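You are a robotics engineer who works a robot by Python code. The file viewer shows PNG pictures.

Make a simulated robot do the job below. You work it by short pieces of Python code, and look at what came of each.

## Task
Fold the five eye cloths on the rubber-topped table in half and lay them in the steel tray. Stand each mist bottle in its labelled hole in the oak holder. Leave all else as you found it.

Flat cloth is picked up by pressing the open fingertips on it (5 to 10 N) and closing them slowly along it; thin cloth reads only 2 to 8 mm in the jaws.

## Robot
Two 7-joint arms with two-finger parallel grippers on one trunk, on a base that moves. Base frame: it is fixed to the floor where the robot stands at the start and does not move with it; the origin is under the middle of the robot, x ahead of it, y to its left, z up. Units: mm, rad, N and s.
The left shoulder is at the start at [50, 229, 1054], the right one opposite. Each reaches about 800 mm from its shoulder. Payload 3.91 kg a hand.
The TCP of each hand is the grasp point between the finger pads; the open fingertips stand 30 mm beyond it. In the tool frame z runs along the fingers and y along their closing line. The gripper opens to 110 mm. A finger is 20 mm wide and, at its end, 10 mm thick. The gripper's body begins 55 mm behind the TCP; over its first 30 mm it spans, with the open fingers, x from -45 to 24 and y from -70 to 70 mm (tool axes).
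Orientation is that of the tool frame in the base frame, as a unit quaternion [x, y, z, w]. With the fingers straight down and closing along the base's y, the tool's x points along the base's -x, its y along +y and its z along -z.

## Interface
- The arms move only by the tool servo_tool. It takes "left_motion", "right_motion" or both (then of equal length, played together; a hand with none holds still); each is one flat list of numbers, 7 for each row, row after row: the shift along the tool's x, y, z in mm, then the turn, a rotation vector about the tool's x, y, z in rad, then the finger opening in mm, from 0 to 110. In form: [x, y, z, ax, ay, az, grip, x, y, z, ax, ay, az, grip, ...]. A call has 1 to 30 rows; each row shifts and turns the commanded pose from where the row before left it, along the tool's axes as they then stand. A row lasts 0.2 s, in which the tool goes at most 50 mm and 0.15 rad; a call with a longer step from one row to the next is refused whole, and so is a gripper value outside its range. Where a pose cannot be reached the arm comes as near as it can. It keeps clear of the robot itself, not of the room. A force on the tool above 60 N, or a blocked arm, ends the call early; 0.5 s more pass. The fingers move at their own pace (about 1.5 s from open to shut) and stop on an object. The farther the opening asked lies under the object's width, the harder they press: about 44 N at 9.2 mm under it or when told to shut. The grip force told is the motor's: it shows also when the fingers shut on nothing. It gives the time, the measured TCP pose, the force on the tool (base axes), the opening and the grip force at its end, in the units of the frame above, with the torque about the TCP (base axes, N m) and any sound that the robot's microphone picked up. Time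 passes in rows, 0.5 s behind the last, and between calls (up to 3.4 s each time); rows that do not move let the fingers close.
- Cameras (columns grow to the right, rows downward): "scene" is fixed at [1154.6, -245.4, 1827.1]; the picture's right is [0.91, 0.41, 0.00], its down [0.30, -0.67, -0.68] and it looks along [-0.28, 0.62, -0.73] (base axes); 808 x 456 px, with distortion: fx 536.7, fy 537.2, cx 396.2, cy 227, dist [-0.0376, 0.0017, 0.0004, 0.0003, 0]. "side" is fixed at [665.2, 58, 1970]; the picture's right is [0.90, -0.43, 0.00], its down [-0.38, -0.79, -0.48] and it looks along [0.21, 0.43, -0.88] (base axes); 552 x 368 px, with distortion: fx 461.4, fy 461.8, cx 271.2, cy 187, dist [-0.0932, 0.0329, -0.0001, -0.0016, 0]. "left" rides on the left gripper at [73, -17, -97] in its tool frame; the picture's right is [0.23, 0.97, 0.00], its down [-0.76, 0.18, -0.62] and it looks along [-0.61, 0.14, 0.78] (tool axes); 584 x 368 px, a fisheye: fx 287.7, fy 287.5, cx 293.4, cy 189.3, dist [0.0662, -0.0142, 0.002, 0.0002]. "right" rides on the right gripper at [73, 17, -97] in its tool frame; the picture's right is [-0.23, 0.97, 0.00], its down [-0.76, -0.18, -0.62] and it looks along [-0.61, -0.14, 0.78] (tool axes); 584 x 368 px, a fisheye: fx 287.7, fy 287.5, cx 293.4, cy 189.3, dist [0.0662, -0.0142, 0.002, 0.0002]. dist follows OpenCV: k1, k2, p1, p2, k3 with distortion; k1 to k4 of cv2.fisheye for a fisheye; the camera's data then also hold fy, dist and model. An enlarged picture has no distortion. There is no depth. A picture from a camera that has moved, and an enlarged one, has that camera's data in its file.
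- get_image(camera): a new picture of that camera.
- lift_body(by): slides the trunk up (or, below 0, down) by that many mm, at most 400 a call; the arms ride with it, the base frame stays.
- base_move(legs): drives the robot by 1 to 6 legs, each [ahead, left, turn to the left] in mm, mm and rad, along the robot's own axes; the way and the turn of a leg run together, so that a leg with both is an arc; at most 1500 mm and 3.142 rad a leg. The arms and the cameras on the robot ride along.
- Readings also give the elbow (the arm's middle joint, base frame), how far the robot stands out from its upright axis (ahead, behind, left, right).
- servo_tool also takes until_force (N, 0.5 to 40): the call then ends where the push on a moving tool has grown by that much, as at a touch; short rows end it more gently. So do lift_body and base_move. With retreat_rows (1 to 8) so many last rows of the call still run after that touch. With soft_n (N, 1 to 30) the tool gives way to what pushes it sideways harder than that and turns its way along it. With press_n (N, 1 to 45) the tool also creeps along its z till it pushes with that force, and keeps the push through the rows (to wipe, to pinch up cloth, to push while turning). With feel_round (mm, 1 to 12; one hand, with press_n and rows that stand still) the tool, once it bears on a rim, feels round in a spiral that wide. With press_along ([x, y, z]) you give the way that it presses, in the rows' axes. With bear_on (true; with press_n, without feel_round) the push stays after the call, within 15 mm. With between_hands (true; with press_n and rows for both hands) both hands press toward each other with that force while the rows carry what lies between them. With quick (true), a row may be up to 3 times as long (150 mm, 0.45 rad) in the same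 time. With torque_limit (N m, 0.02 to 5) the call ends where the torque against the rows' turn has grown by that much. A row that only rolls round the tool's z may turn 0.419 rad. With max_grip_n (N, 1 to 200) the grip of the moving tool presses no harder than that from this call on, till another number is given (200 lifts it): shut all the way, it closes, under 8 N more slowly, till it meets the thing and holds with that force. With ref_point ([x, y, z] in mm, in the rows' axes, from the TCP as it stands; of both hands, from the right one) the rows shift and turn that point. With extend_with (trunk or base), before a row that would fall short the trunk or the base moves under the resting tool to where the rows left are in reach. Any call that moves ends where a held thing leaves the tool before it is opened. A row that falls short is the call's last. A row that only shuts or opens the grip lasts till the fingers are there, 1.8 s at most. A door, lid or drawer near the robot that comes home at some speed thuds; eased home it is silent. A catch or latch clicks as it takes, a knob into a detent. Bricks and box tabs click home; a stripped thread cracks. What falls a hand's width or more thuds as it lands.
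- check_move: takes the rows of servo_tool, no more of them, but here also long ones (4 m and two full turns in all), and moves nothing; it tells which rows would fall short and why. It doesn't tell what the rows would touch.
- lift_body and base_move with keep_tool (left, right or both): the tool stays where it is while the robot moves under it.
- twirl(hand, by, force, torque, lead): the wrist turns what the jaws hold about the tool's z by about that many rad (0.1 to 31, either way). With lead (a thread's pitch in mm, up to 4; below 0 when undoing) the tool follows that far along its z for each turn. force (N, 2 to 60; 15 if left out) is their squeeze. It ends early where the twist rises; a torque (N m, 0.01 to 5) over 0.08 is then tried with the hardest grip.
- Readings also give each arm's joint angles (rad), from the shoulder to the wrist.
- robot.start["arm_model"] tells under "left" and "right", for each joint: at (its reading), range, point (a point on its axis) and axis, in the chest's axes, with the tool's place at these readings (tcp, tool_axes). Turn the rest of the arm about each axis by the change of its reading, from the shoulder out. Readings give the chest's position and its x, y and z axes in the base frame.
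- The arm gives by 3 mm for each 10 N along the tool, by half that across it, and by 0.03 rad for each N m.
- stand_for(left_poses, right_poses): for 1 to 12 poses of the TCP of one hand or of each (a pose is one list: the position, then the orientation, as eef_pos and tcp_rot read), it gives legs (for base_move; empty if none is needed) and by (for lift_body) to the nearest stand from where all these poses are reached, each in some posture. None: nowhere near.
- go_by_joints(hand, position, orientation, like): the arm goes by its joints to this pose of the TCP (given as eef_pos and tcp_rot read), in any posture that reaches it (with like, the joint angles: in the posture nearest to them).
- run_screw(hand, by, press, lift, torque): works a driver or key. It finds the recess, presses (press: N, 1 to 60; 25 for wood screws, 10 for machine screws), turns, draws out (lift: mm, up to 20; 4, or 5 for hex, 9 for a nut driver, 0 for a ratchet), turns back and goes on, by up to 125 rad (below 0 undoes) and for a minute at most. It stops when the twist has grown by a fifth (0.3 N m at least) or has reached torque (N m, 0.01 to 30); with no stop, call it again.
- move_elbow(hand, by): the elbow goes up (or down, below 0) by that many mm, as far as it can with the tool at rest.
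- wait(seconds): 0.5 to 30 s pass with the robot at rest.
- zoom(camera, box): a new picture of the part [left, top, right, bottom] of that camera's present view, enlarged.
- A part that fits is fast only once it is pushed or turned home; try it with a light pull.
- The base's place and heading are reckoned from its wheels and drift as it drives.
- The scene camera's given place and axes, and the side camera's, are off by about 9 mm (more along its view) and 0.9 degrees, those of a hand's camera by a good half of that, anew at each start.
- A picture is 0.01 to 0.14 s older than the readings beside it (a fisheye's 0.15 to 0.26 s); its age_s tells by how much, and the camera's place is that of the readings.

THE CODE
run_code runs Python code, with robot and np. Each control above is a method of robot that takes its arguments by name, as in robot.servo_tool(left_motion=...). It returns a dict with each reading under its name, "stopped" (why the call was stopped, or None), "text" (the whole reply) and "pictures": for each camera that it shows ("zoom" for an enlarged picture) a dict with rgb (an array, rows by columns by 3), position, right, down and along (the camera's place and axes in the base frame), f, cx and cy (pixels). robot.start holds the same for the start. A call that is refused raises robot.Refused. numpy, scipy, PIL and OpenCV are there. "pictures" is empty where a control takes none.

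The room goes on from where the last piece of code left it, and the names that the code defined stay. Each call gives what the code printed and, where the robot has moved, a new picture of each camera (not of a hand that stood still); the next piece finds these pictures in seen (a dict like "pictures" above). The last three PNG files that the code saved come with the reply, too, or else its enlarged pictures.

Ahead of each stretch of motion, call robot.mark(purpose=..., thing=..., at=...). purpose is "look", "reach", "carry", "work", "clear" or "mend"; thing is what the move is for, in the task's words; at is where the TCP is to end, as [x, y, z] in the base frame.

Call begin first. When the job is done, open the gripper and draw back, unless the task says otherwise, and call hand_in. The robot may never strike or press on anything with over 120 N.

Request:
begin()

```text
The code runs in /workdir/runs/start0.
t: 0.0
left_eef_pos: [323.3, 382.4, 1030.2]
left_tcp_rot: [0.004, 1.0, -0.003, 0.0]
left_force: [0.0, 0.0, 0.0]
left_moment: [0.0, 0.0, 0.0]
left_finger_gap: 110.0
left_grip_force: 0.0
left_joint angles: [0.096, 1.937, 0.251, 2.035, 2.063, -1.7, 0.518]
left_elbow: [58.0, 517.0, 1171.1]
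right_eef_pos: [415.4, 27.9, 1018.4]
right_tcp_rot: [0.0, 1.0, -0.002, -0.003]
right_force: [0.0, 0.0, 0.0]
right_moment: [0.0, 0.0, 0.0]
right_finger_gap: 110.0
right_grip_force: 0.0
right_joint angles: [1.946, 0.161, -1.541, 1.501, -1.201, 1.686, -1.775]
right_elbow: [338.0, -259.0, 1168.0]
trunk travel left (down, up): [-274.0, 229.0]
robot x, y, heading: [1.5, 1.0, 0.001]
stands out: [460.0, 300.0, 590.0, 310.0]
chest position: [0.2, -0.1, 1054.6]
chest axes: [[1.0, 0.0, 0.0], [0.0, 1.0, 0.0], [0.0, 0.0, 1.0]]
at 0 s; pictures: scene, right, left, side
```

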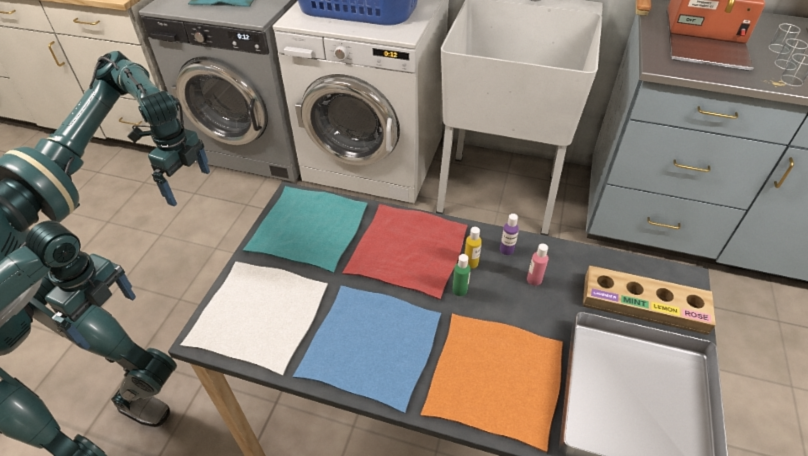

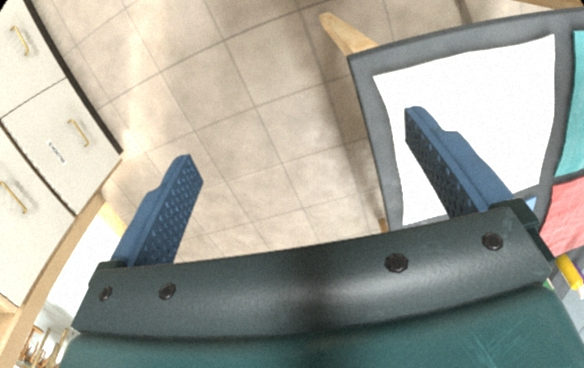

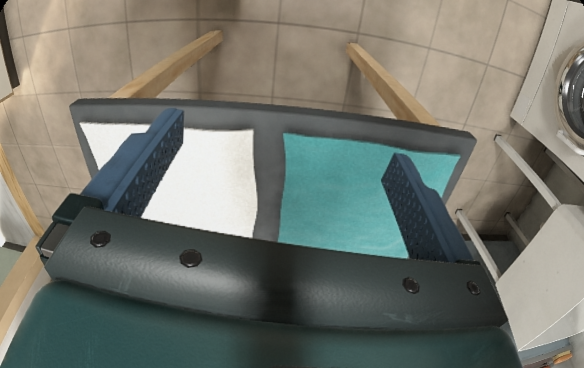

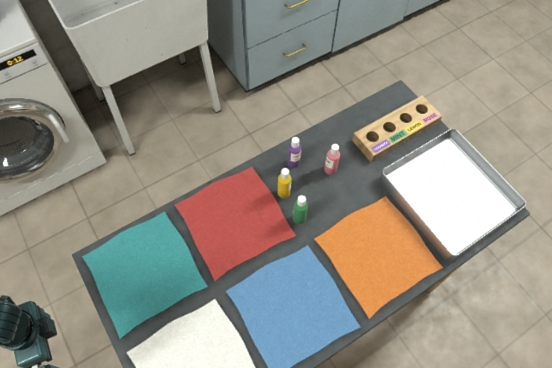

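```python
print(robot.start.keys())
for k,v in robot.start.items():
    if k not in('pictures',): print(k, v)
for c,p in robot.start['pictures'].items():
    print(c,{k:(v if k!='rgb' else v.shape) for k,v in p.items()})
from PIL import Image
z=robot.zoom(camera='scene',box=[420,190,720,360]); 
Image.fromarray(z['pictures']['zoom']['rgb']).save('z1.png')
print({k:(v if k!='rgb' else v.shape) for k,v in z['pictures']['zoom'].items()})
z=robot.zoom(camera='side',box=[260,90,460,240]); 
Image.fromarray(z['pictures']['zoom']['rgb']).save('z2.png')
```

```text
dict_keys(['stopped', 'text', 't', 'left_eef_pos', 'left_tcp_rot', 'left_force', 'left_moment', 'left_finger_gap', 'left_grip_force', 'left_joint angles', 'left_elbow', 'right_eef_pos', 'right_tcp_rot', 'right_force', 'right_moment', 'right_finger_gap', 'right_grip_force', 'right_joint angles', 'right_elbow', 'trunk travel left (down, up)', 'robot x, y, heading', 'stands out', 'chest position', 'chest axes', 'pictures', 'arm_model'])
stopped None
text t: 0.0
left_eef_pos: [323.3, 382.4, 1030.2]
left_tcp_rot: [0.004, 1.0, -0.003, 0.0]
left_force: [0.0, 0.0, 0.0]
left_moment: [0.0, 0.0, 0.0]
left_finger_gap: 110.0
left_grip_force: 0.0
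left_joint angles: [0.096, 1.937, 0.251, 2.035, 2.063, -1.7, 0.518]
left_elbow: [58.0, 517.0, 1171.1]
right_eef_pos: [415.4, 27.9, 1018.4]
right_tcp_rot: [0.0, 1.0, -0.002, -0.003]
right_force: [0.0, 0.0, 0.0]
right_moment: [0.0, 0.0, 0.0]
right_finger_gap: 110.0
right_grip_force: 0.0
right_joint angles: [1.946, 0.161, -1.541, 1.501, -1.201, 1.686, -1.775]
right_elbow: [338.0, -259.0, 1168.0]
trunk travel left (down, up): [-274.0, 229.0]
robot x, y, heading: [1.5, 1.0, 0.001]
stands out: [460.0, 300.0, 590.0, 310.0]
chest position: [0.2, -0.1, 1054.6]
chest axes: [[1.0, 0.0, 0.0], [0.0, 1.0, 0.0], [0.0, 0.0, 1.0]]
t 0.0
left_eef_pos [323.3, 382.4, 1030.2]
left_tcp_rot [0.004, 1.0, -0.003, 0.0]
left_force [0.0, 0.0, 0.0]
left_moment [0.0, 0.0, 0.0]
left_finger_gap 110.0
left_grip_force 0.0
left_joint angles [0.096, 1.937, 0.251, 2.035, 2.063, -1.7, 0.518]
left_elbow [58.0, 517.0, 1171.1]
right_eef_pos [415.4, 27.9, 1018.4]
right_tcp_rot [0.0, 1.0, -0.002, -0.003]
right_force [0.0, 0.0, 0.0]
right_moment [0.0, 0.0, 0.0]
right_finger_gap 110.0
right_grip_force 0.0
right_joint angles [1.946, 0.161, -1.541, 1.501, -1.201, 1.686, -1.775]
right_elbow [338.0, -259.0, 1168.0]
trunk travel left (down, up) [-274.0, 229.0]
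robot x, y, heading [1.5, 1.0, 0.001]
stands out [460.0, 300.0, 590.0, 310.0]
chest position [0.2, -0.1, 1054.6]
chest axes [[1.0, 0.0, 0.0], [0.0, 1.0, 0.0], [0.0, 0.0, 1.0]]
arm_model {'left': {'at': [0.09669, 1.93662, 0.25203, 2.03418, 2.06211, -1.7003, 0.51784], 'range': [[-1.15192, 2.96706], [-0.40143, 2.56563], [-2.56563, 2.56563], [0.03491, 2.51327], [-2.86234, 2.86234], [-2.00713, 2.00713], [-3.00197, 3.00197]], 'point': [[50.0, 164.6, 0.0], [50.0, 229.0, 0.0], [46.8, 315.8, 33.1], [58.1, 516.7, 116.9], [148.2, 484.9, 138.8], [323.2, 383.4, 165.7], [323.2, 383.2, 110.7]], 'axis': [[0.0, -1.0, 0.0], [0.9953, 0.0, 0.0966], [0.0345, -0.9338, -0.3561], [0.3356, 0.3464, -0.876], [-0.8575, 0.4972, -0.1319], [-0.5021, -0.8648, 0.0043], [-0.0002, 0.005, 1.0]], 'slides': [False, False, False, False, False, False, False], 'tcp': [323.2, 382.5, -24.3], 'tool_axes': [[-1.0, 0.0082, -0.0002], [0.0082, 1.0, -0.005], [0.0002, -0.005, -1.0]]}, 'right': {'at': [1.94534, 0.16057, -1.542, 1.50133, -1.20166, 1.68564, -1.77448], 'range': [[-1.15192, 2.96706], [-0.40143, 2.56563], [-2.56563, 2.56563], [0.03491, 2.51327], [-2.86234, 2.86234], [-2.00713, 2.00713], [-3.00197, 3.00197]], 'point': [[50.0, -164.6, 0.0], [50.0, -229.0, 0.0], [135.4, -243.9, 33.6], [337.6, -258.8, 113.7], [375.1, -170.0, 131.3], [416.2, 28.6, 153.8], [415.9, 28.4, 98.8]], 'axis': [[0.0, -1.0, 0.0], [0.3659, 0.0, -0.9307], [0.9187, -0.1599, 0.3612], [-0.37, -0.0285, 0.9286], [0.2016, 0.9732, 0.1102], [-0.9793, 0.2024, 0.0046], [-0.0054, -0.0034, -1.0]], 'slides': [False, False, False, False, False, False, False], 'tcp': [415.2, 27.9, -36.2], 'tool_axes': [[-1.0, 0.0002, 0.0054], [0.0001, 1.0, -0.0034], [-0.0054, -0.0034, -1.0]]}}
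scene {'position': array([1154.6, -245.4, 1827.1]), 'right': array([0.9131, 0.4078, 0.    ]), 'down': array([ 0.2986, -0.6687, -0.6809]), 'along': array([-0.2776,  0.6217, -0.7324]), 'f': 536.7, 'cx': 396.2, 'cy': 227.0, 'fy': 537.2, 'dist': array([-0.0376,  0.0017,  0.0004,  0.0003,  0.    ]), 'model': 'radial', 'age_s': 0.047, 'rgb': (456, 808, 3)}
right {'position': array([ 341.3,   44.8, 1117. ]), 'right': array([ 0.228 ,  0.9736, -0.0046]), 'down': array([ 0.7656, -0.1764,  0.6188]), 'along': array([ 0.6016, -0.1446, -0.7856]), 'f': 287.7, 'cx': 293.4, 'cy': 189.3, 'fy': 287.5, 'dist': array([ 0.0662, -0.0142,  0.002 ,  0.0002]), 'model': 'fisheye', 'age_s': 0.192, 'rgb': (368, 584, 3)}
left {'position': array([ 250.1,  367.3, 1127.2]), 'right': array([-0.2186,  0.9758, -0.0047]), 'down': array([0.7637, 0.1741, 0.6217]), 'along': array([ 0.6075,  0.1323, -0.7832]), 'f': 287.7, 'cx': 293.4, 'cy': 189.3, 'fy': 287.5, 'dist': array([ 0.0662, -0.0142,  0.002 ,  0.0002]), 'model': 'fisheye', 'age_s': 0.167, 'rgb': (368, 584, 3)}
side {'position': array([ 665.2,   58. , 1970. ]), 'right': array([ 0.9036, -0.4283,  0.    ]), 'down': array([-0.3755, -0.7923, -0.4808]), 'along': array([ 0.2059,  0.4345, -0.8768]), 'f': 461.4, 'cx': 271.2, 'cy': 187.0, 'fy': 461.8, 'dist': array([-0.0932,  0.0329, -0.0001, -0.0016,  0.    ]), 'model': 'radial', 'age_s': 0.036, 'rgb': (368, 552, 3)}
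{'position': array([1154.6, -245.4, 1827.1]), 'right': array([0.9131, 0.4078, 0.    ]), 'down': array([ 0.2986, -0.6687, -0.6809]), 'along': array([-0.2776,  0.6217, -0.7324]), 'f': 1417.0, 'cx': -61.7, 'cy': 99.1, 'age_s': 0.047, 'rgb': (455, 808, 3)}
at 0 s; pictures: z1.png, z2.png
```

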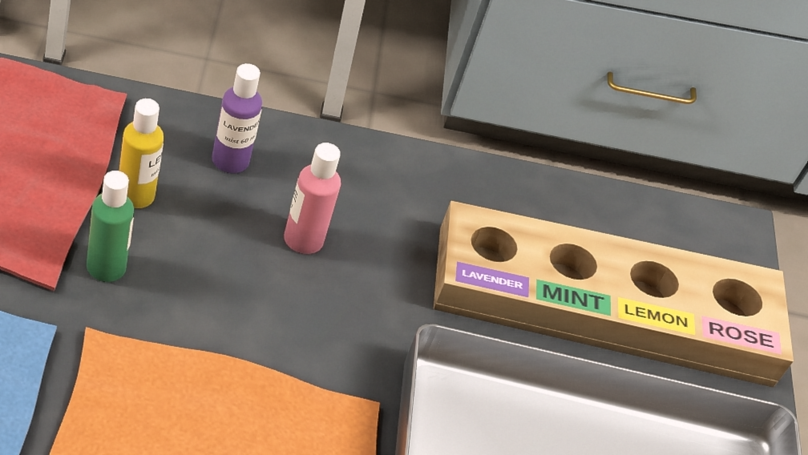

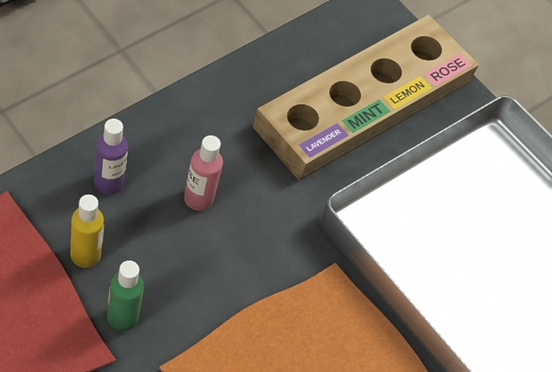

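```python
import cv2, pickle
from scipy.spatial.transform import Rotation as Rot
np.set_printoptions(precision=1,suppress=True,linewidth=150)
def ray(p,u,v):
    fy=p.get('fy',p['f']); m=p.get('model')
    K=np.array([[p['f'],0,p['cx']],[0,fy,p['cy']],[0,0,1.]])
    pt=np.array([[[u,v]]],float)
    if m=='fisheye': x,y=cv2.fisheye.undistortPoints(pt,K,np.array(p['dist'],float))[0,0]
    elif m=='radial': x,y=cv2.undistortPoints(pt,K,np.array(p['dist'],float))[0,0]
    else: x,y=(u-p['cx'])/p['f'],(v-p['cy'])/fy
    d=np.array(p['right'])*x+np.array(p['down'])*y+np.array(p['along'])
    return np.array(p['position'],float),d/np.linalg.norm(d)
def proj(p,P):
    P=np.atleast_2d(np.array(P,float))
    R=np.array([p['right'],p['down'],p['along']]); c=(P-np.array(p['position']))@R.T
    fy=p.get('fy',p['f']); m=p.get('model')
    K=np.array([[p['f'],0,p['cx']],[0,fy,p['cy']],[0,0,1.]])
    if m=='fisheye': return cv2.fisheye.projectPoints(c[None],np.zeros(3),np.zeros(3),K,np.array(p['dist'],float))[0][0]
    d=np.array(p['dist'],float) if m=='radial' else np.zeros(5)
    return cv2.projectPoints(c,np.zeros(3),np.zeros(3),K,d)[0][:,0]
def onz(p,u,v,z):
    o,d=ray(p,u,v); return o+d*(z-o[2])/d[2]
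def tri(*obs):
    A=np.zeros((3,3));b=np.zeros(3);rs=[]
    for p,u,v in obs:
        o,d=ray(p,u,v);M=np.eye(3)-np.outer(d,d);A+=M;b+=M@o;rs.append((o,M))
    X=np.linalg.solve(A,b); return X,[round(float(np.linalg.norm(M@(X-o))),1) for o,M in rs]
def zoom(cam,box,fn=None):
    p=robot.zoom(camera=cam,box=box)['pictures']['zoom']
    if fn: Image.fromarray(p['rgb']).save(fn)
    return p
S0=robot.start['pictures']
Z1=zoom('scene',[420,190,720,360]); Z2=zoom('side',[260,90,460,240])
Z3=zoom('scene',[160,170,560,456],'a.png')
Z4=zoom('side',[60,150,390,368],'b.png')
Z5=zoom('side',[330,70,552,280],'c.png')
for z in (Z3,Z4,Z5): print(z['rgb'].shape,z['f'])
print('caps')
for n,a,b in [('lav',(248,70),(113,125)),('lemon',(147,105),(88,201)),('mint',(116,178),(128,267)),('rose',(327,150),(210,142))]:
    print(n,tri((Z1,*a),(Z2,*b)))
for n,a,b in [('lav',(494,244),(303,117)),('mint',(573,261),(345,93)),('lemon',(654,279),(386,70)),('rose',(737,297),(426,47))]:
    print('hole',n,tri((Z1,*a),(Z2,*b)))
print('red corner',tri((Z1,54,289),(Z2,116,361)),'orange',tri((Z1,86,327),(Z2,160,370)),tri((Z1,379,402),(Z2,335,263)))
```

```text
(455, 808, 3) 844.2
(372, 552, 3) 751.8
(372, 552, 3) 787.9
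caps
lav (array([1045.3,  702.2,  888.9]), [1.2, 1.2])
lemon (array([974. , 622.9, 888.3]), [1.1, 1.1])
mint (array([976.6, 529.8, 888.6]), [0.8, 0.8])
rose (array([1134.7,  632.2,  891.8]), [0.7, 0.7])
hole lav (array([1295.5,  660.4,  808.4]), [0.2, 0.2])
hole mint (array([1362.3,  668.6,  809.6]), [0.2, 0.2])
hole lemon (array([1429.5,  676.9,  809.9]), [0.3, 0.3])
hole rose (array([1496.9,  685.7,  810.4]), [0.3, 0.3])
red corner (array([944.4, 481.6, 767. ]), [0.7, 0.7]) orange (array([984.9, 449.9, 771.9]), [2.4, 2.4]) (array([1238.2,  480. ,  773.8]), [1.1, 1.1])
at 0 s; pictures: a.png, b.png, c.png
```

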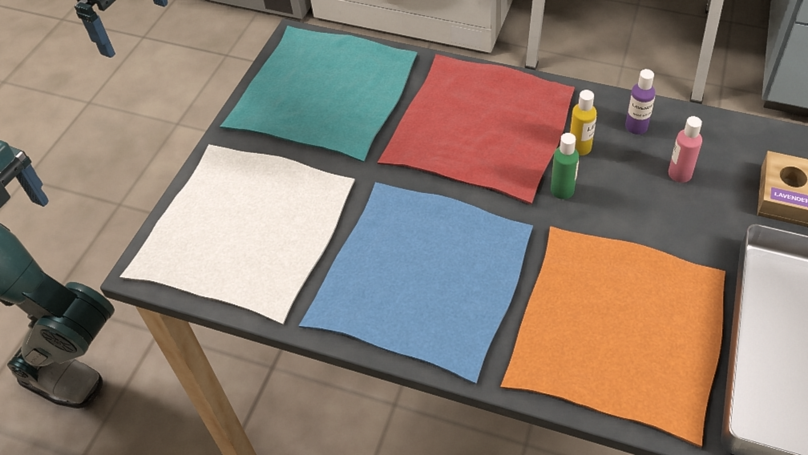

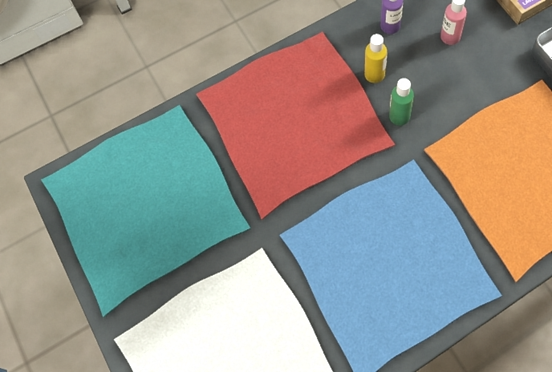

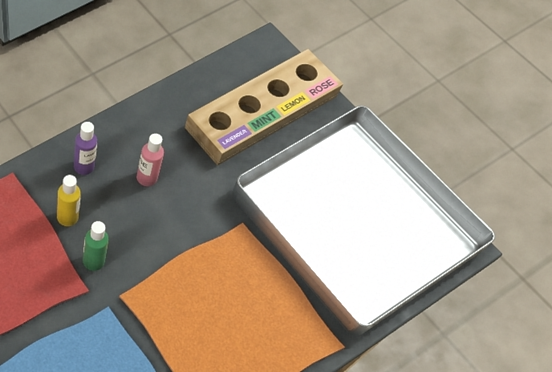

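```python
pts={'teal_a':((287,26),(42,181)),'teal_b':((417,52),(180,105)),'teal_c':((364,159),(250,228)),'teal_d':((221,125),(103,316)),
'red_a':((437,55),(197,93)),'red_b':((574,87),(323,32)),'red_c':((532,202),(395,146)),'red_d':((378,162),(261,219)),
'wh_a':((209,145),(114,339)),'wh_b':((354,179),(262,248)),
'bl_a':((376,183),(280,235)),'bl_b':((532,225),(414,159)),'bl_c':((477,382),(502,295)),
'or_a':((551,227),(425,150)),'or_d':((501,386),(516,282)),'tab_a':((281,18),(24,177))}
for k,(a,b) in pts.items(): print(k,tri((Z3,*a),(Z4,*b)))
print('or_c',tri((Z3,702,445),(Z5,345,346)),'or_b',tri((Z3,725,271),(Z5,243,223)))
def topdown(p,z,x0=300,x1=1650,y0=50,y1=900,s=1.0):
    xs=np.arange(x0,x1,1/s);ys=np.arange(y1,y0,-1/s)
    X,Y=np.meshgrid(xs,ys);P=np.stack([X.ravel(),Y.ravel(),np.full(X.size,z)],1)
    R=np.array([p['right'],p['down'],p['along']]); c=(P-np.array(p['position']))@R.T
    x=c[:,0]/c[:,2];y=c[:,1]/c[:,2];m=p.get('model')
    if m=='radial':
        k1,k2,p1,p2,k3=p['dist'];r2=x*x+y*y;f=1+k1*r2+k2*r2**2+k3*r2**3
        x,y=x*f+2*p1*x*y+p2*(r2+2*x*x),y*f+p1*(r2+2*y*y)+2*p2*x*y
    elif m=='fisheye':
        k=p['dist'];rr=np.hypot(c[:,0],c[:,1]);th=np.arctan2(rr,c[:,2]);td=th*(1+k[0]*th**2+k[1]*th**4+k[2]*th**6+k[3]*th**8)
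        x=c[:,0]/np.maximum(rr,1e-9)*td;y=c[:,1]/np.maximum(rr,1e-9)*td
    u=(x*p['f']+p['cx']).reshape(X.shape).astype(np.float32);v=(y*p.get('fy',p['f'])+p['cy']).reshape(X.shape).astype(np.float32)
    return cv2.remap(p['rgb'],u,v,cv2.INTER_CUBIC)
def grid(im,x0,x1,y0,y1,s=1.0,step=100):
    im=im.copy();ov=im.copy()
    for x in range(int(np.ceil(x0/step)*step),int(x1),step):
        cv2.line(ov,(int((x-x0)*s),0),(int((x-x0)*s),im.shape[0]),(255,255,0),1)
    for y in range(int(np.ceil(y0/step)*step),int(y1),step):
        cv2.line(ov,(0,int((y1-y)*s)),(im.shape[1],int((y1-y)*s)),(255,255,0),1)
    im=cv2.addWeighted(im,.6,ov,.4,0)
    for x in range(int(np.ceil(x0/step)*step),int(x1),step): cv2.putText(im,str(x),(int((x-x0)*s)+2,12),0,.4,(255,0,255),1)
    for y in range(int(np.ceil(y0/step)*step),int(y1),step): cv2.putText(im,str(y),(2,int((y1-y)*s)-2),0,.4,(255,0,255),1)
    return im
for c in('scene','side'):
    Image.fromarray(grid(topdown(S0[c],768),300,1650,50,900)).save(f'td_{c}.png')
```

```text
teal_a (array([372.1, 692.2, 740.5]), [0.9, 0.9])
teal_b (array([633.5, 720.8, 751.8]), [0.5, 0.5])
teal_c (array([665.8, 457.5, 758.3]), [2.3, 2.3])
teal_d (array([406.4, 429.3, 748.1]), [3.2, 3.2])
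red_a (array([669. , 731.5, 749.2]), [1.0, 1.0])
red_b (array([925.2, 742.6, 765. ]), [0.9, 0.9])
red_c (array([944.3, 481. , 769.5]), [2.4, 2.4])
red_d (array([687.5, 464.8, 753.8]), [1.6, 1.6])
wh_a (array([410.4, 389.3, 742.6]), [2.2, 2.2])
wh_b (array([670.6, 417.7, 757.1]), [1.1, 1.1])
bl_a (array([705.4, 425.4, 756. ]), [1.3, 1.3])
bl_b (array([960.7, 443.2, 771.4]), [0.1, 0.1])
bl_c (array([980.8, 185.7, 773.2]), [2.2, 2.2])
or_a (array([986.7, 451.5, 769.4]), [1.2, 1.2])
or_d (array([1011. ,  193.5,  772.8]), [2.3, 2.3])
tab_a (array([342.6, 716.9, 730.4]), [0.3, 0.3])
or_c (array([1264.2,  223.3,  779. ]), [1.1, 1.1]) or_b (array([1238.6,  479.5,  774.3]), [0.9, 0.9])
at 0 s; pictures: td_scene.png, td_side.png
```

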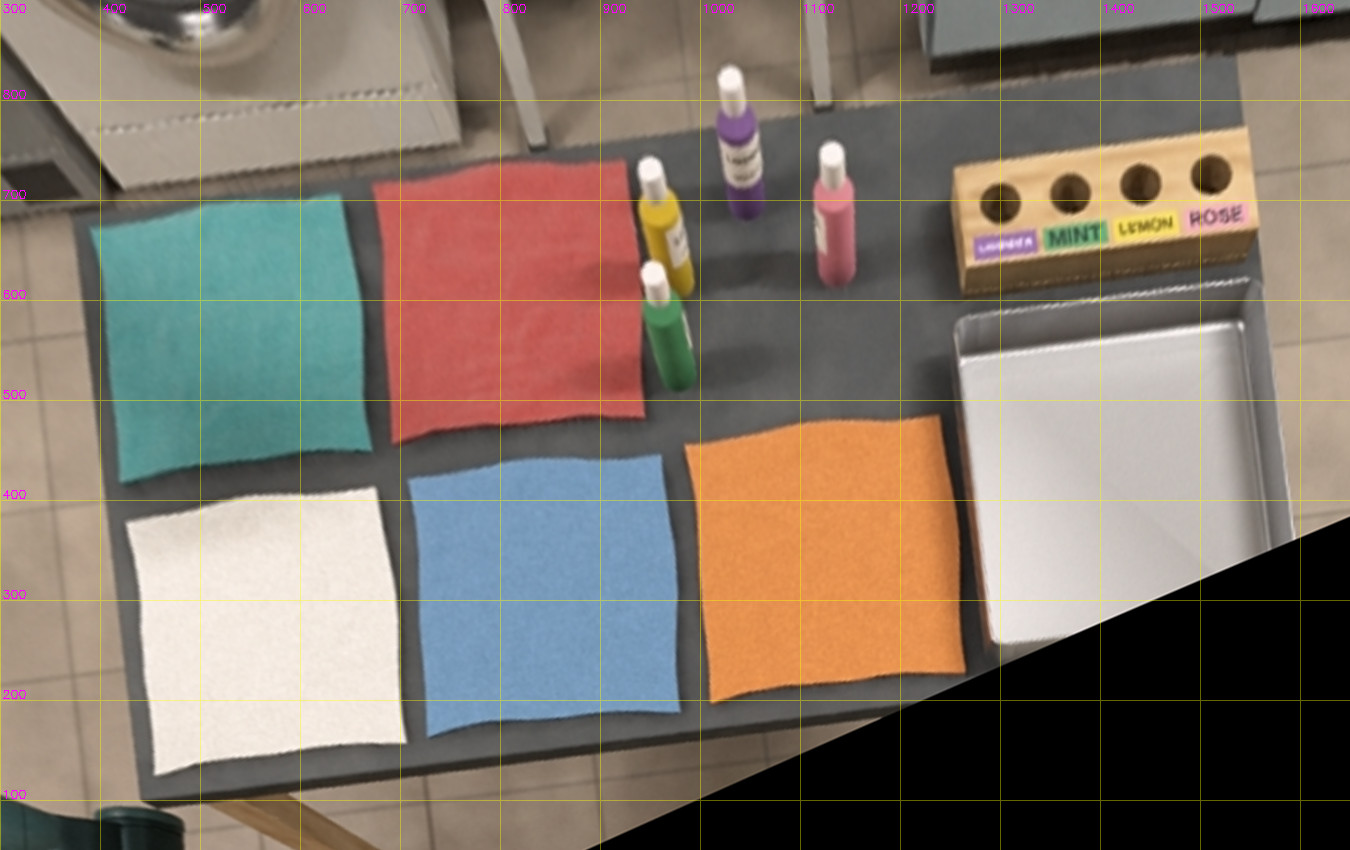

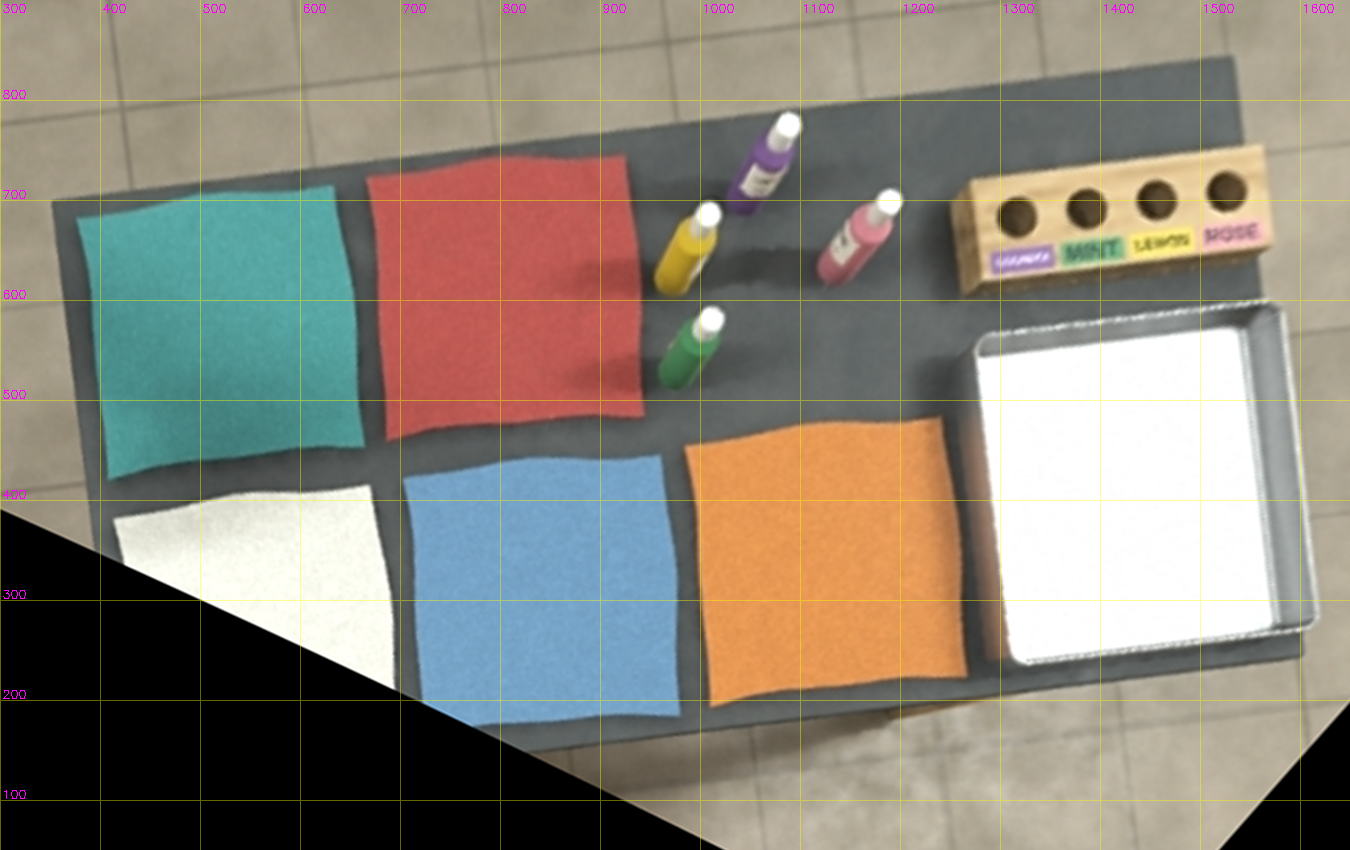

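```python
Z6=zoom('scene',[0,40,330,456],'a.png')
Image.fromarray(cv2.resize(S0['right']['rgb'],None,fx=2,fy=2,interpolation=cv2.INTER_CUBIC)).save('b.png')
Image.fromarray(cv2.resize(S0['left']['rgb'],None,fx=2,fy=2,interpolation=cv2.INTER_CUBIC)).save('c.png')
for n,uv in dict(washL=(300,181),washR=(415,203),sinkL=(441,212),sinkR=(547,232),cab=(588,256),cab2=(800,295),dry=(170,160),foot=(145,420)).items(): print(n,onz(S0['scene'],*uv,0))
for n,uv in dict(cab1=(122,153),cab2=(30,0),leg=(328,15)).items(): print(n,onz(S0['right'],*uv,0))
for n,uv in dict(leg1=(217,35),leg2=(353,46)).items(): print(n,onz(S0['left'],*uv,0))
```

```text
washL [-111.8 1397.     0. ]
washR [ 480.6 1487.7    0. ]
sinkL [ 617.5 1481.9    0. ]
sinkR [1111.2 1561.     0. ]
cab [1312.3 1492.8    0. ]
cab2 [2185.8 1645.3    0. ]
dry [-831.4 1259.1   -0. ]
foot [32.2 99.2  0. ]
cab1 [ 781.5 -938.9    0. ]
cab2 [  -78.1 -1035.5     0. ]
leg [446.4 142.8   0. ]
leg1 [462.6 114.    0. ]
leg2 [395.6 626.4   0. ]
at 0 s; pictures: a.png, b.png, c.png
```

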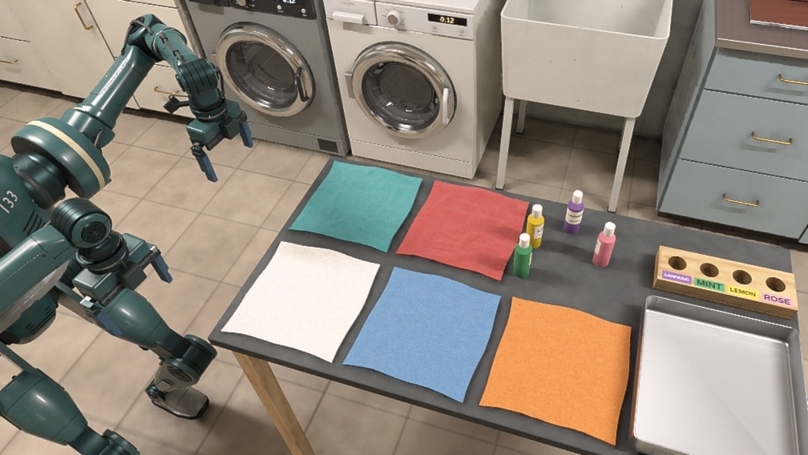

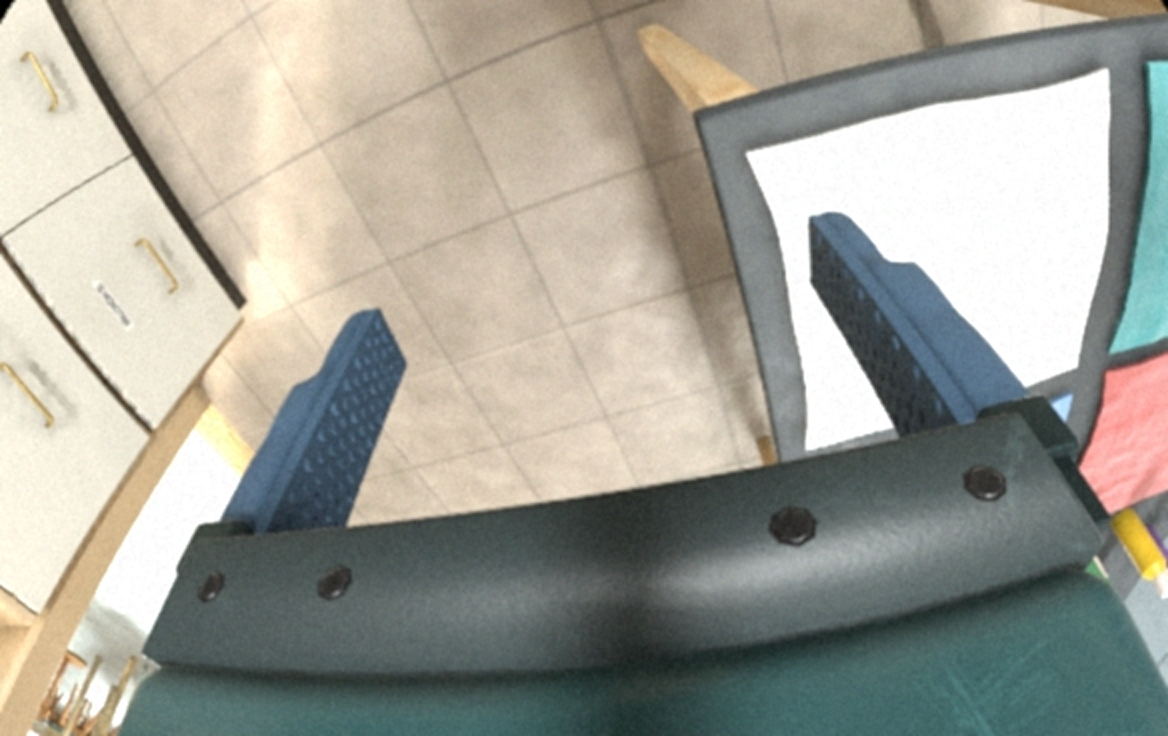

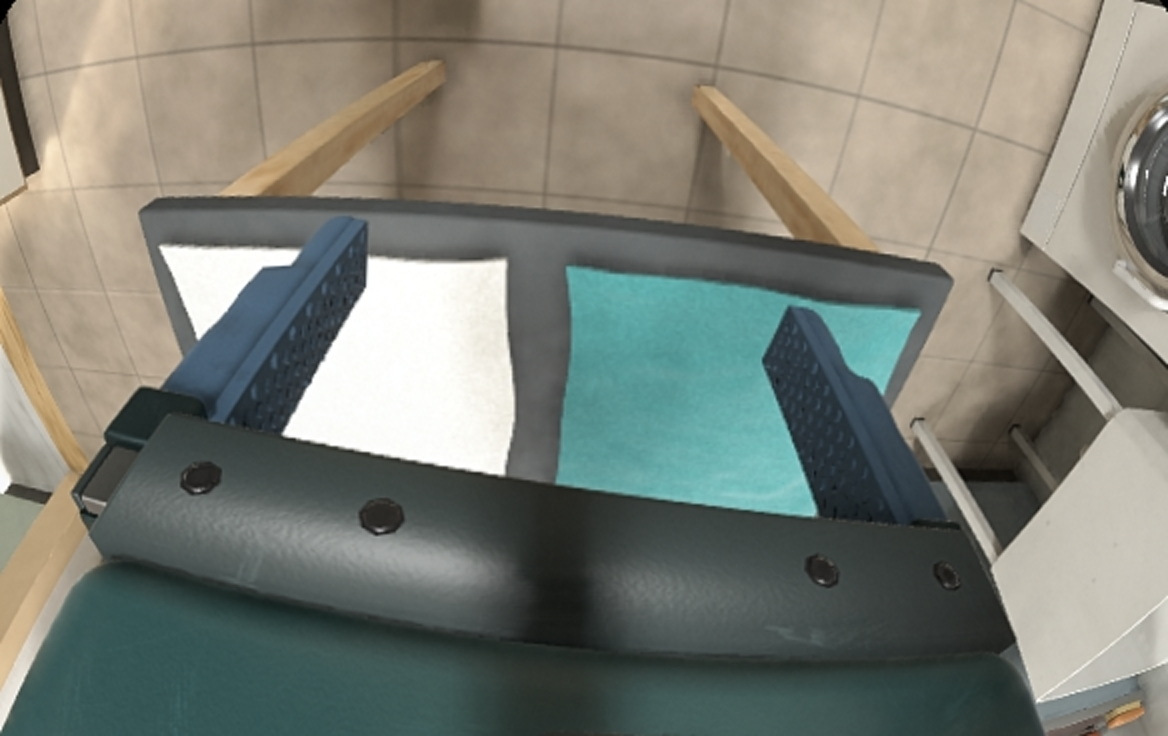

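```python
Z7=zoom('scene',[120,130,254,220],'a.png')
Z8=zoom('scene',[70,250,204,330],'b.png')
Z9=zoom('side',[0,280,120,368],'c.png')
def Rq(q): return Rot.from_quat(q).as_matrix()
for h,z in(('left',Z7),('right',Z8),('left',Z9)):
    P=np.array(robot.start[h+'_eef_pos']);R=Rq(robot.start[h+'_tcp_rot'])
    print(h,[proj(z,P+R@np.array([sx,sy,30]))[0] for sy in(-60,60) for sx in (0,)])
```

```text
left [array([267.6, 343.3]), array([443.9, 183.4])]
right [array([ 16.3, 525.6]), array([294.7, 244.3])]
left [array([273.2, 414.4]), array([224.1, 187.1])]
at 0 s; pictures: a.png, b.png, c.png
```

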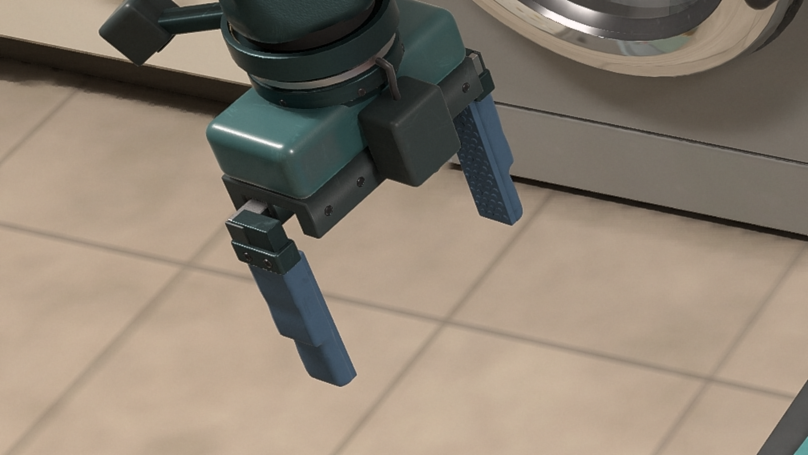

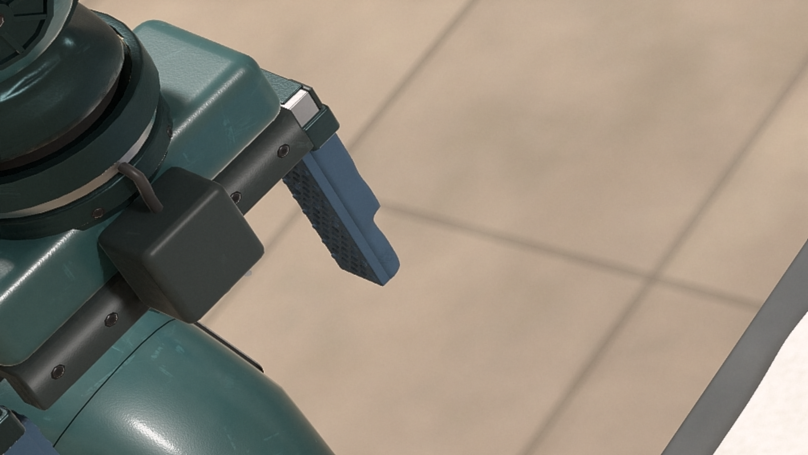

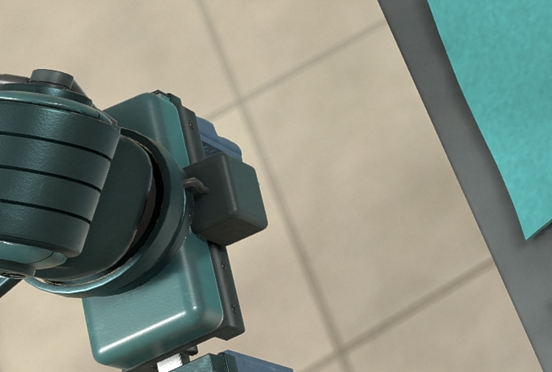

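```python
from scipy.optimize import least_squares
L0,R0=S0['left'],S0['right']
def h2(u,v): return ((u+.5)/2-.5,(v+.5)/2-.5)
OBS=[] # (point, camname, picture, u, v)
for k,(a,b) in pts.items(): OBS+= [(k,'scene',Z3,*a),(k,'side',Z4,*b)]
OBS+=[('or_c','scene',Z3,702,445),('or_c','side',Z5,345,346),('or_b','scene',Z3,725,271),('or_b','side',Z5,243,223),
('wh_d','scene',Z3,120,275),('wh_c','scene',Z3,284,323),('bl_d','scene',Z3,299,326),('tab_d','scene',Z3,102,288),
('tab_b','scene',Z1,773,210),('tab_b','side',Z5,271,23),('tab_c','side',Z5,502,254)]
for k,uv in dict(tab_d=(139,210),tab_a=(952,279),wh_d=(161,245),wh_a=(507,259),teal_d=(567,266),teal_a=(921,311)).items(): OBS.append((k,'left',L0,*h2(*uv)))
for k,uv in dict(tab_d=(696,121),wh_d=(746,151),wh_a=(1108,69),wh_c=(806,450),wh_b=(1079,368),teal_d=(1149,61),teal_c=(1111,353)).items(): OBS.append((k,'right',R0,*h2(*uv)))
for n,a,b in [('lav',(248,70),(113,125)),('lemon',(147,105),(88,201)),('mint',(116,178),(128,267)),('rose',(327,150),(210,142))]:
    OBS+=[('cap_'+n,'scene',Z1,*a),('cap_'+n,'side',Z2,*b)]
for n,a,b in [('lav',(494,244),(303,117)),('mint',(573,261),(345,93)),('lemon',(654,279),(386,70)),('rose',(737,297),(426,47))]:
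    OBS+=[('hole_'+n,'scene',Z1,*a),('hole_'+n,'side',Z2,*b)]
def tip(r,h,sy): return np.array(r[h+'_eef_pos'])+Rq(r[h+'_tcp_rot'])@np.array([0,sy,30])
KNOWN=[(tip(robot.start,'left',-60),'scene',Z7,332,376),(tip(robot.start,'left',60),'scene',Z7,501,214),(tip(robot.start,'right',60),'scene',Z8,370,267.5)]
def corr(p,c):
    q=dict(p);R=np.array([p['right'],p['down'],p['along']]).T
    Rn=R@Rot.from_rotvec(c[:3]).as_matrix()
    q['right'],q['down'],q['along']=Rn.T; q['position']=np.array(p['position'])+R@c[3:]
    return q
cams=['scene','side','left','right']
def bundle(OBS,KNOWN,ztab=None):
    names=sorted({o[0] for o in OBS})
    X0=[]
    for n in names:
        o=[(p,u,v) for k,c,p,u,v in OBS if k==n]
        X0.append(tri(*o)[0] if len(o)>1 else onz(*o[0],760))
    x0=np.r_[np.zeros(24),np.ravel(X0),760,808,888]
    def res(x):
        C={c:x[6*i:6*i+6] for i,c in enumerate(cams)};X=dict(zip(names,x[24:-3].reshape(-1,3)));r=[]
        for c in cams:
            s=np.array([.011,.011,.011,6,6,10]) if c in('scene','side') else np.array([.008,.008,.008,4,4,5])
            r+=list(C[c]/s)
        for k,c,p,u,v in OBS:
            o,d=ray(corr(p,C[c]),u,v);w=X[k]-o;r+=list((w-d*(w@d))/(1.2 if c in('scene','side') else 1.5))
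        for P,c,p,u,v in KNOWN:
            o,d=ray(corr(p,C[c]),u,v);w=P-o;r+=list((w-d*(w@d))/3)
        for n in names:
            if n.startswith('cap'): r.append((X[n][2]-x[-1])/.5)
            elif n.startswith('hole'): r.append((X[n][2]-x[-2])/.5)
            elif n.startswith('tab'): r.append((X[n][2]-x[-3])/.7)
            else: r.append((X[n][2]-x[-3]-3)/1.2)
        if ztab: r.append((x[-3]-ztab)/1.5)
        return np.array(r)
    s=least_squares(res,x0,x_scale=np.r_[np.tile([.01]*3+[5]*3,4),np.full(len(x0)-24,5.)],loss='soft_l1',f_scale=2)
    x=s.x
    return {c:x[6*i:6*i+6] for i,c in enumerate(cams)},dict(zip(names,x[24:-3].reshape(-1,3))),x[-3:],s
CC,XX,zz,sol=bundle(OBS,KNOWN)
print(zz,sol.cost)
for c in cams: print(c,np.degrees(CC[c][:3]).round(2).tolist(),CC[c][3:])
for k,v in XX.items(): print(k,v)
for a,b in('ab','dc','ad','bc'):
    d=XX['tab_'+b]-XX['tab_'+a];print(a,b,np.linalg.norm(d),np.degrees(np.arctan2(d[1],d[0])))
```

```text
[801.3 835.8 919.2] 28.99624547059252
scene [0.26, -0.88, 0.41] [ -1.6  -2.9 -11.3]
side [-0.23, 0.18, -0.3] [-4.3  8.   0.4]
left [-0.02, 0.24, -0.3] [3.4 1.4 0.6]
right [-0.21, -0.27, 0.01] [2.7 3.  5.1]
bl_a [699.  396.6 804.1]
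bl_b [945.7 420.2 804.7]
bl_c [966.6 170.3 804.5]
bl_d [718.4 145.2 804.3]
cap_lav [1027.7  671.9  919.2]
cap_lemon [958.6 594.7 919.3]
cap_mint [961.5 504.8 919.2]
cap_rose [1115.6  605.9  919.2]
hole_lav [1272.3  634.1  835.8]
hole_lemon [1403.4  651.   835.8]
hole_mint [1337.8  642.8  835.8]
hole_rose [1469.2  659.9  835.8]
or_a [971.  427.5 804.4]
or_b [1217.   457.   804.3]
or_c [1244.7  208.9  804.5]
or_d [996.1 178.  804.4]
red_a [664.3 685.8 804.1]
red_b [909.9 706.4 804.6]
red_c [929.5 456.2 804.6]
red_d [682.  433.5 804. ]
tab_a [357.7 661.4 801.1]
tab_b [1501.9  807.3  801.1]
tab_c [1572.1  229.8  801.3]
tab_d [431.   85.  800.4]
teal_a [383.9 642.6 805.3]
teal_b [629.9 677.  804.5]
teal_c [660.1 428.4 804.2]
teal_d [414.3 395.5 805.4]
wh_a [419.6 356.5 804.3]
wh_b [665.4 389.6 804.9]
wh_c [697.3 140.7 804. ]
wh_d [449.2 108.4 806.1]
a b 1153.4101275945804 7.265693159063965
d c 1150.2121761756212 7.235683694050791
a d 581.05238563166 -82.75473268408298
b c 581.6643205387461 -83.06977780297832
at 0 s; pictures: none, as the robot has not moved
```

```python
TH=np.radians(7.2); O=np.array([431.,85.,0]); EU=np.array([np.cos(TH),np.sin(TH),0]);EV=np.array([-np.sin(TH),np.cos(TH),0]);EZ=np.array([0,0,1.])
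RT=np.array([EU,EV,EZ]).T
def W(u,v,z): return O+u*EU+v*EV+z*EZ
def T(P): return (np.array(P)-O)@RT
for k,v in XX.items(): print(k,T(v))
def tcam(p,c=None):
    q=corr(p,CC[c]) if c else dict(p)
    for k in('right','down','along'): q[k]=np.array(q[k])@RT
    q['position']=T(q['position']);return q
Za=zoom('side',[370,110,540,270],'a.png');Zb=zoom('scene',[540,260,760,456],'b.png')
Image.fromarray(grid(topdown(tcam(S0['side'],'side'),803,-50,1250,-50,650),-50,1250,-50,650,step=50)).save('c.png')
```

```text
bl_a [304.9 275.6 804.1]
bl_b [552.7 268.1 804.7]
bl_c [542.1  17.5 804.5]
bl_d [292.7  23.7 804.3]
cap_lav [665.6 507.5 919.2]
cap_lemon [587.3 439.6 919.3]
cap_mint [578.9 350.  919.2]
cap_rose [744.5 431.  919.2]
hole_lav [903.4 439.3 835.8]
hole_lemon [1035.6  439.7  835.8]
hole_mint [969.6 439.8 835.8]
hole_rose [1102.   440.2  835.8]
or_a [578.6 272.1 804.4]
or_b [826.4 270.6 804.3]
or_c [822.8  20.9 804.5]
or_d [572.3  21.4 804.4]
red_a [306.8 566.9 804.1]
red_b [553.  556.5 804.6]
red_c [541.1 305.8 804.6]
red_d [292.7 314.3 804. ]
tab_a [ -0.5 581.  801.1]
tab_b [1153.   582.3  801.1]
tab_c [1150.2    0.7  801.3]
tab_d [  0.   -0.  800.4]
teal_a [ 23.2 559.1 805.3]
teal_b [271.5 562.4 804.5]
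teal_c [270.3 312.  804.2]
teal_d [ 22.4 310.1 805.4]
wh_a [ 22.7 270.8 804.3]
wh_b [270.7 272.9 804.9]
wh_c [271.1  21.9 804. ]
wh_d [ 21.   21.  806.1]
at 0 s; pictures: a.png, b.png, c.png
```

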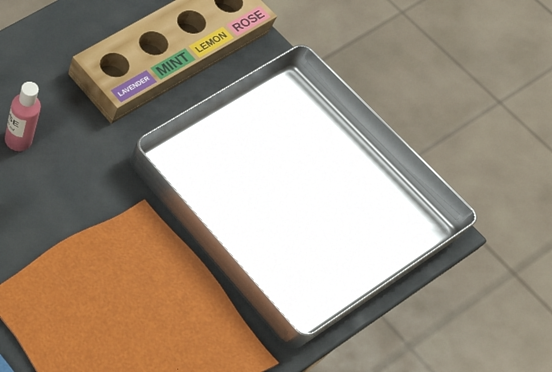

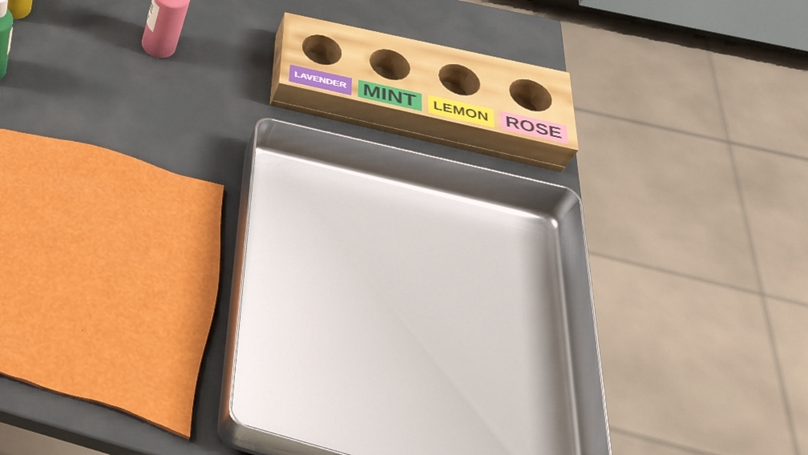

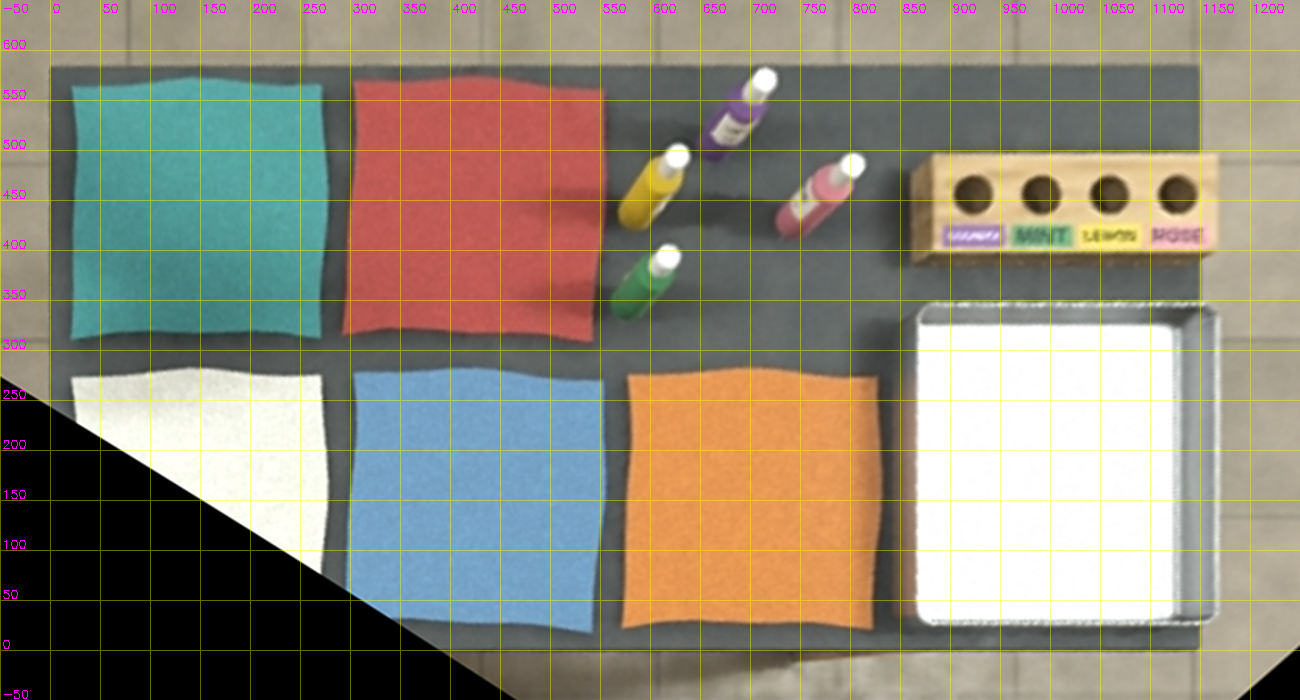

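```python
za,zb=tcam(Za,'side'),tcam(Zb,'scene')
for a,b in(((133,140),(259,115)),((304,340),(229,423)),((302,43),(578,189))): print(tri((za,*a),(zb,*b)))
for a in ((133,140),(302,43),(480,219),(304,340)): print('rim',onz(za,*a,838))
print('floor corner',tri((za,293,69),(zb,553,222)))
z1,z2=tcam(Z1,'scene'),tcam(Z2,'side')
print('holder',tri((z1,451,201),(z2,257,109)),tri((z1,436,279),(z2,306,164)),tri((z1,783,270),(z2,430,15)),tri((z1,793,360),(z2,479,63)),tri((z1,433,307),(z2,301,179)))
print('hole dia',onz(z1,471,240,836),onz(z1,517,248,836))
Zc=zoom('scene',[440,205,574,300],'a.png');Zd=zoom('side',[265,130,357,230],'b.png')
AM=robot.start['arm_model']
def fk(h,q,full=False):
    m=AM[h];R=np.eye(3);t=np.zeros(3);ptsj=[];ax=[]
    for i in range(7):
        p=np.array(m['point'][i]);a=np.array(m['axis'][i]);a=a/np.linalg.norm(a)
        ptsj.append(R@p+t);ax.append(R@a)
        Ri=Rot.from_rotvec(a*(q[i]-m['at'][i])).as_matrix()
        t=t+R@(p-Ri@p);R=R@Ri
    P=R@np.array(m['tcp'])+t;Rt=R@np.array(m['tool_axes']).T
    return (P,Rt,np.array(ptsj),np.array(ax)) if full else (P,Rt)
for h in('left','right'):
    P,Rt,pj,ax=fk(h,np.array([0,0,0,0.035,0,0,0]),True);print(h,P,Rt.round(2).tolist());print(pj);print(ax.round(2).tolist()); print(np.linalg.norm(pj[5]-pj[1]))
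```

```text
(array([846.6, 332.9, 843.9]), [0.1, 0.1])
(array([844.9,  22.5, 843.8]), [0.5, 0.5])
(array([1130.8,  330.4,  845.8]), [0.9, 0.9])
rim [849.9 335.  838. ]
rim [1136.2  332.5  838. ]
rim [1136.8   22.5  838. ]
rim [847.7  22.6 838. ]
floor corner (array([1125.8,  320. ,  801.4]), [0.5, 0.5])
holder (array([864.6, 479.7, 834. ]), [0.4, 0.4]) (array([856.2, 378.2, 847.8]), [1.4, 1.4]) (array([1138.5,  475.7,  840.3]), [0.7, 0.7]) (array([1140.4,  385.3,  837.1]), [0.4, 0.4]) (array([863.4, 382.4, 803.2]), [0.9, 0.9])
hole dia [883.9 438.1 836. ] [922.6 440.4 836. ]
left [  67.1  229.  -800.5] [[-1.0, -0.0, 0.03], [-0.0, 1.0, 0.0], [-0.03, 0.0, -1.0]]
[[  50.   164.6    0. ]
 [  50.   229.     0. ]
 [  50.   229.   -93. ]
 [  70.   229.  -310. ]
 [  53.4  229.  -406.6]
 [  60.5  229.  -610.6]
 [  62.4  229.  -665.5]]
[[0.0, -1.0, 0.0], [1.0, 0.0, 0.0], [-0.0, -0.0, 1.0], [0.0, -1.0, -0.0], [-0.04, -0.0, 1.0], [0.0, -1.0, 0.0], [-0.03, -0.0, 1.0]]
610.6613858678791
right [  67.3 -229.  -800.4] [[-1.0, 0.0, 0.04], [0.0, 1.0, 0.0], [-0.04, 0.0, -1.0]]
[[  50.  -164.6    0. ]
 [  50.  -229.     0. ]
 [  50.  -229.   -93. ]
 [  70.1 -229.  -310. ]
 [  53.5 -229.  -406.6]
 [  60.6 -229.  -610.5]
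 [  62.6 -229.  -665.5]]
[[0.0, -1.0, 0.0], [-1.0, 0.0, -0.0], [0.0, -0.0, -1.0], [-0.0, -1.0, -0.0], [0.04, 0.0, -1.0], [-0.0, -1.0, -0.0], [0.04, 0.0, -1.0]]
610.6302301057981
at 0 s; pictures: a.png, b.png
```

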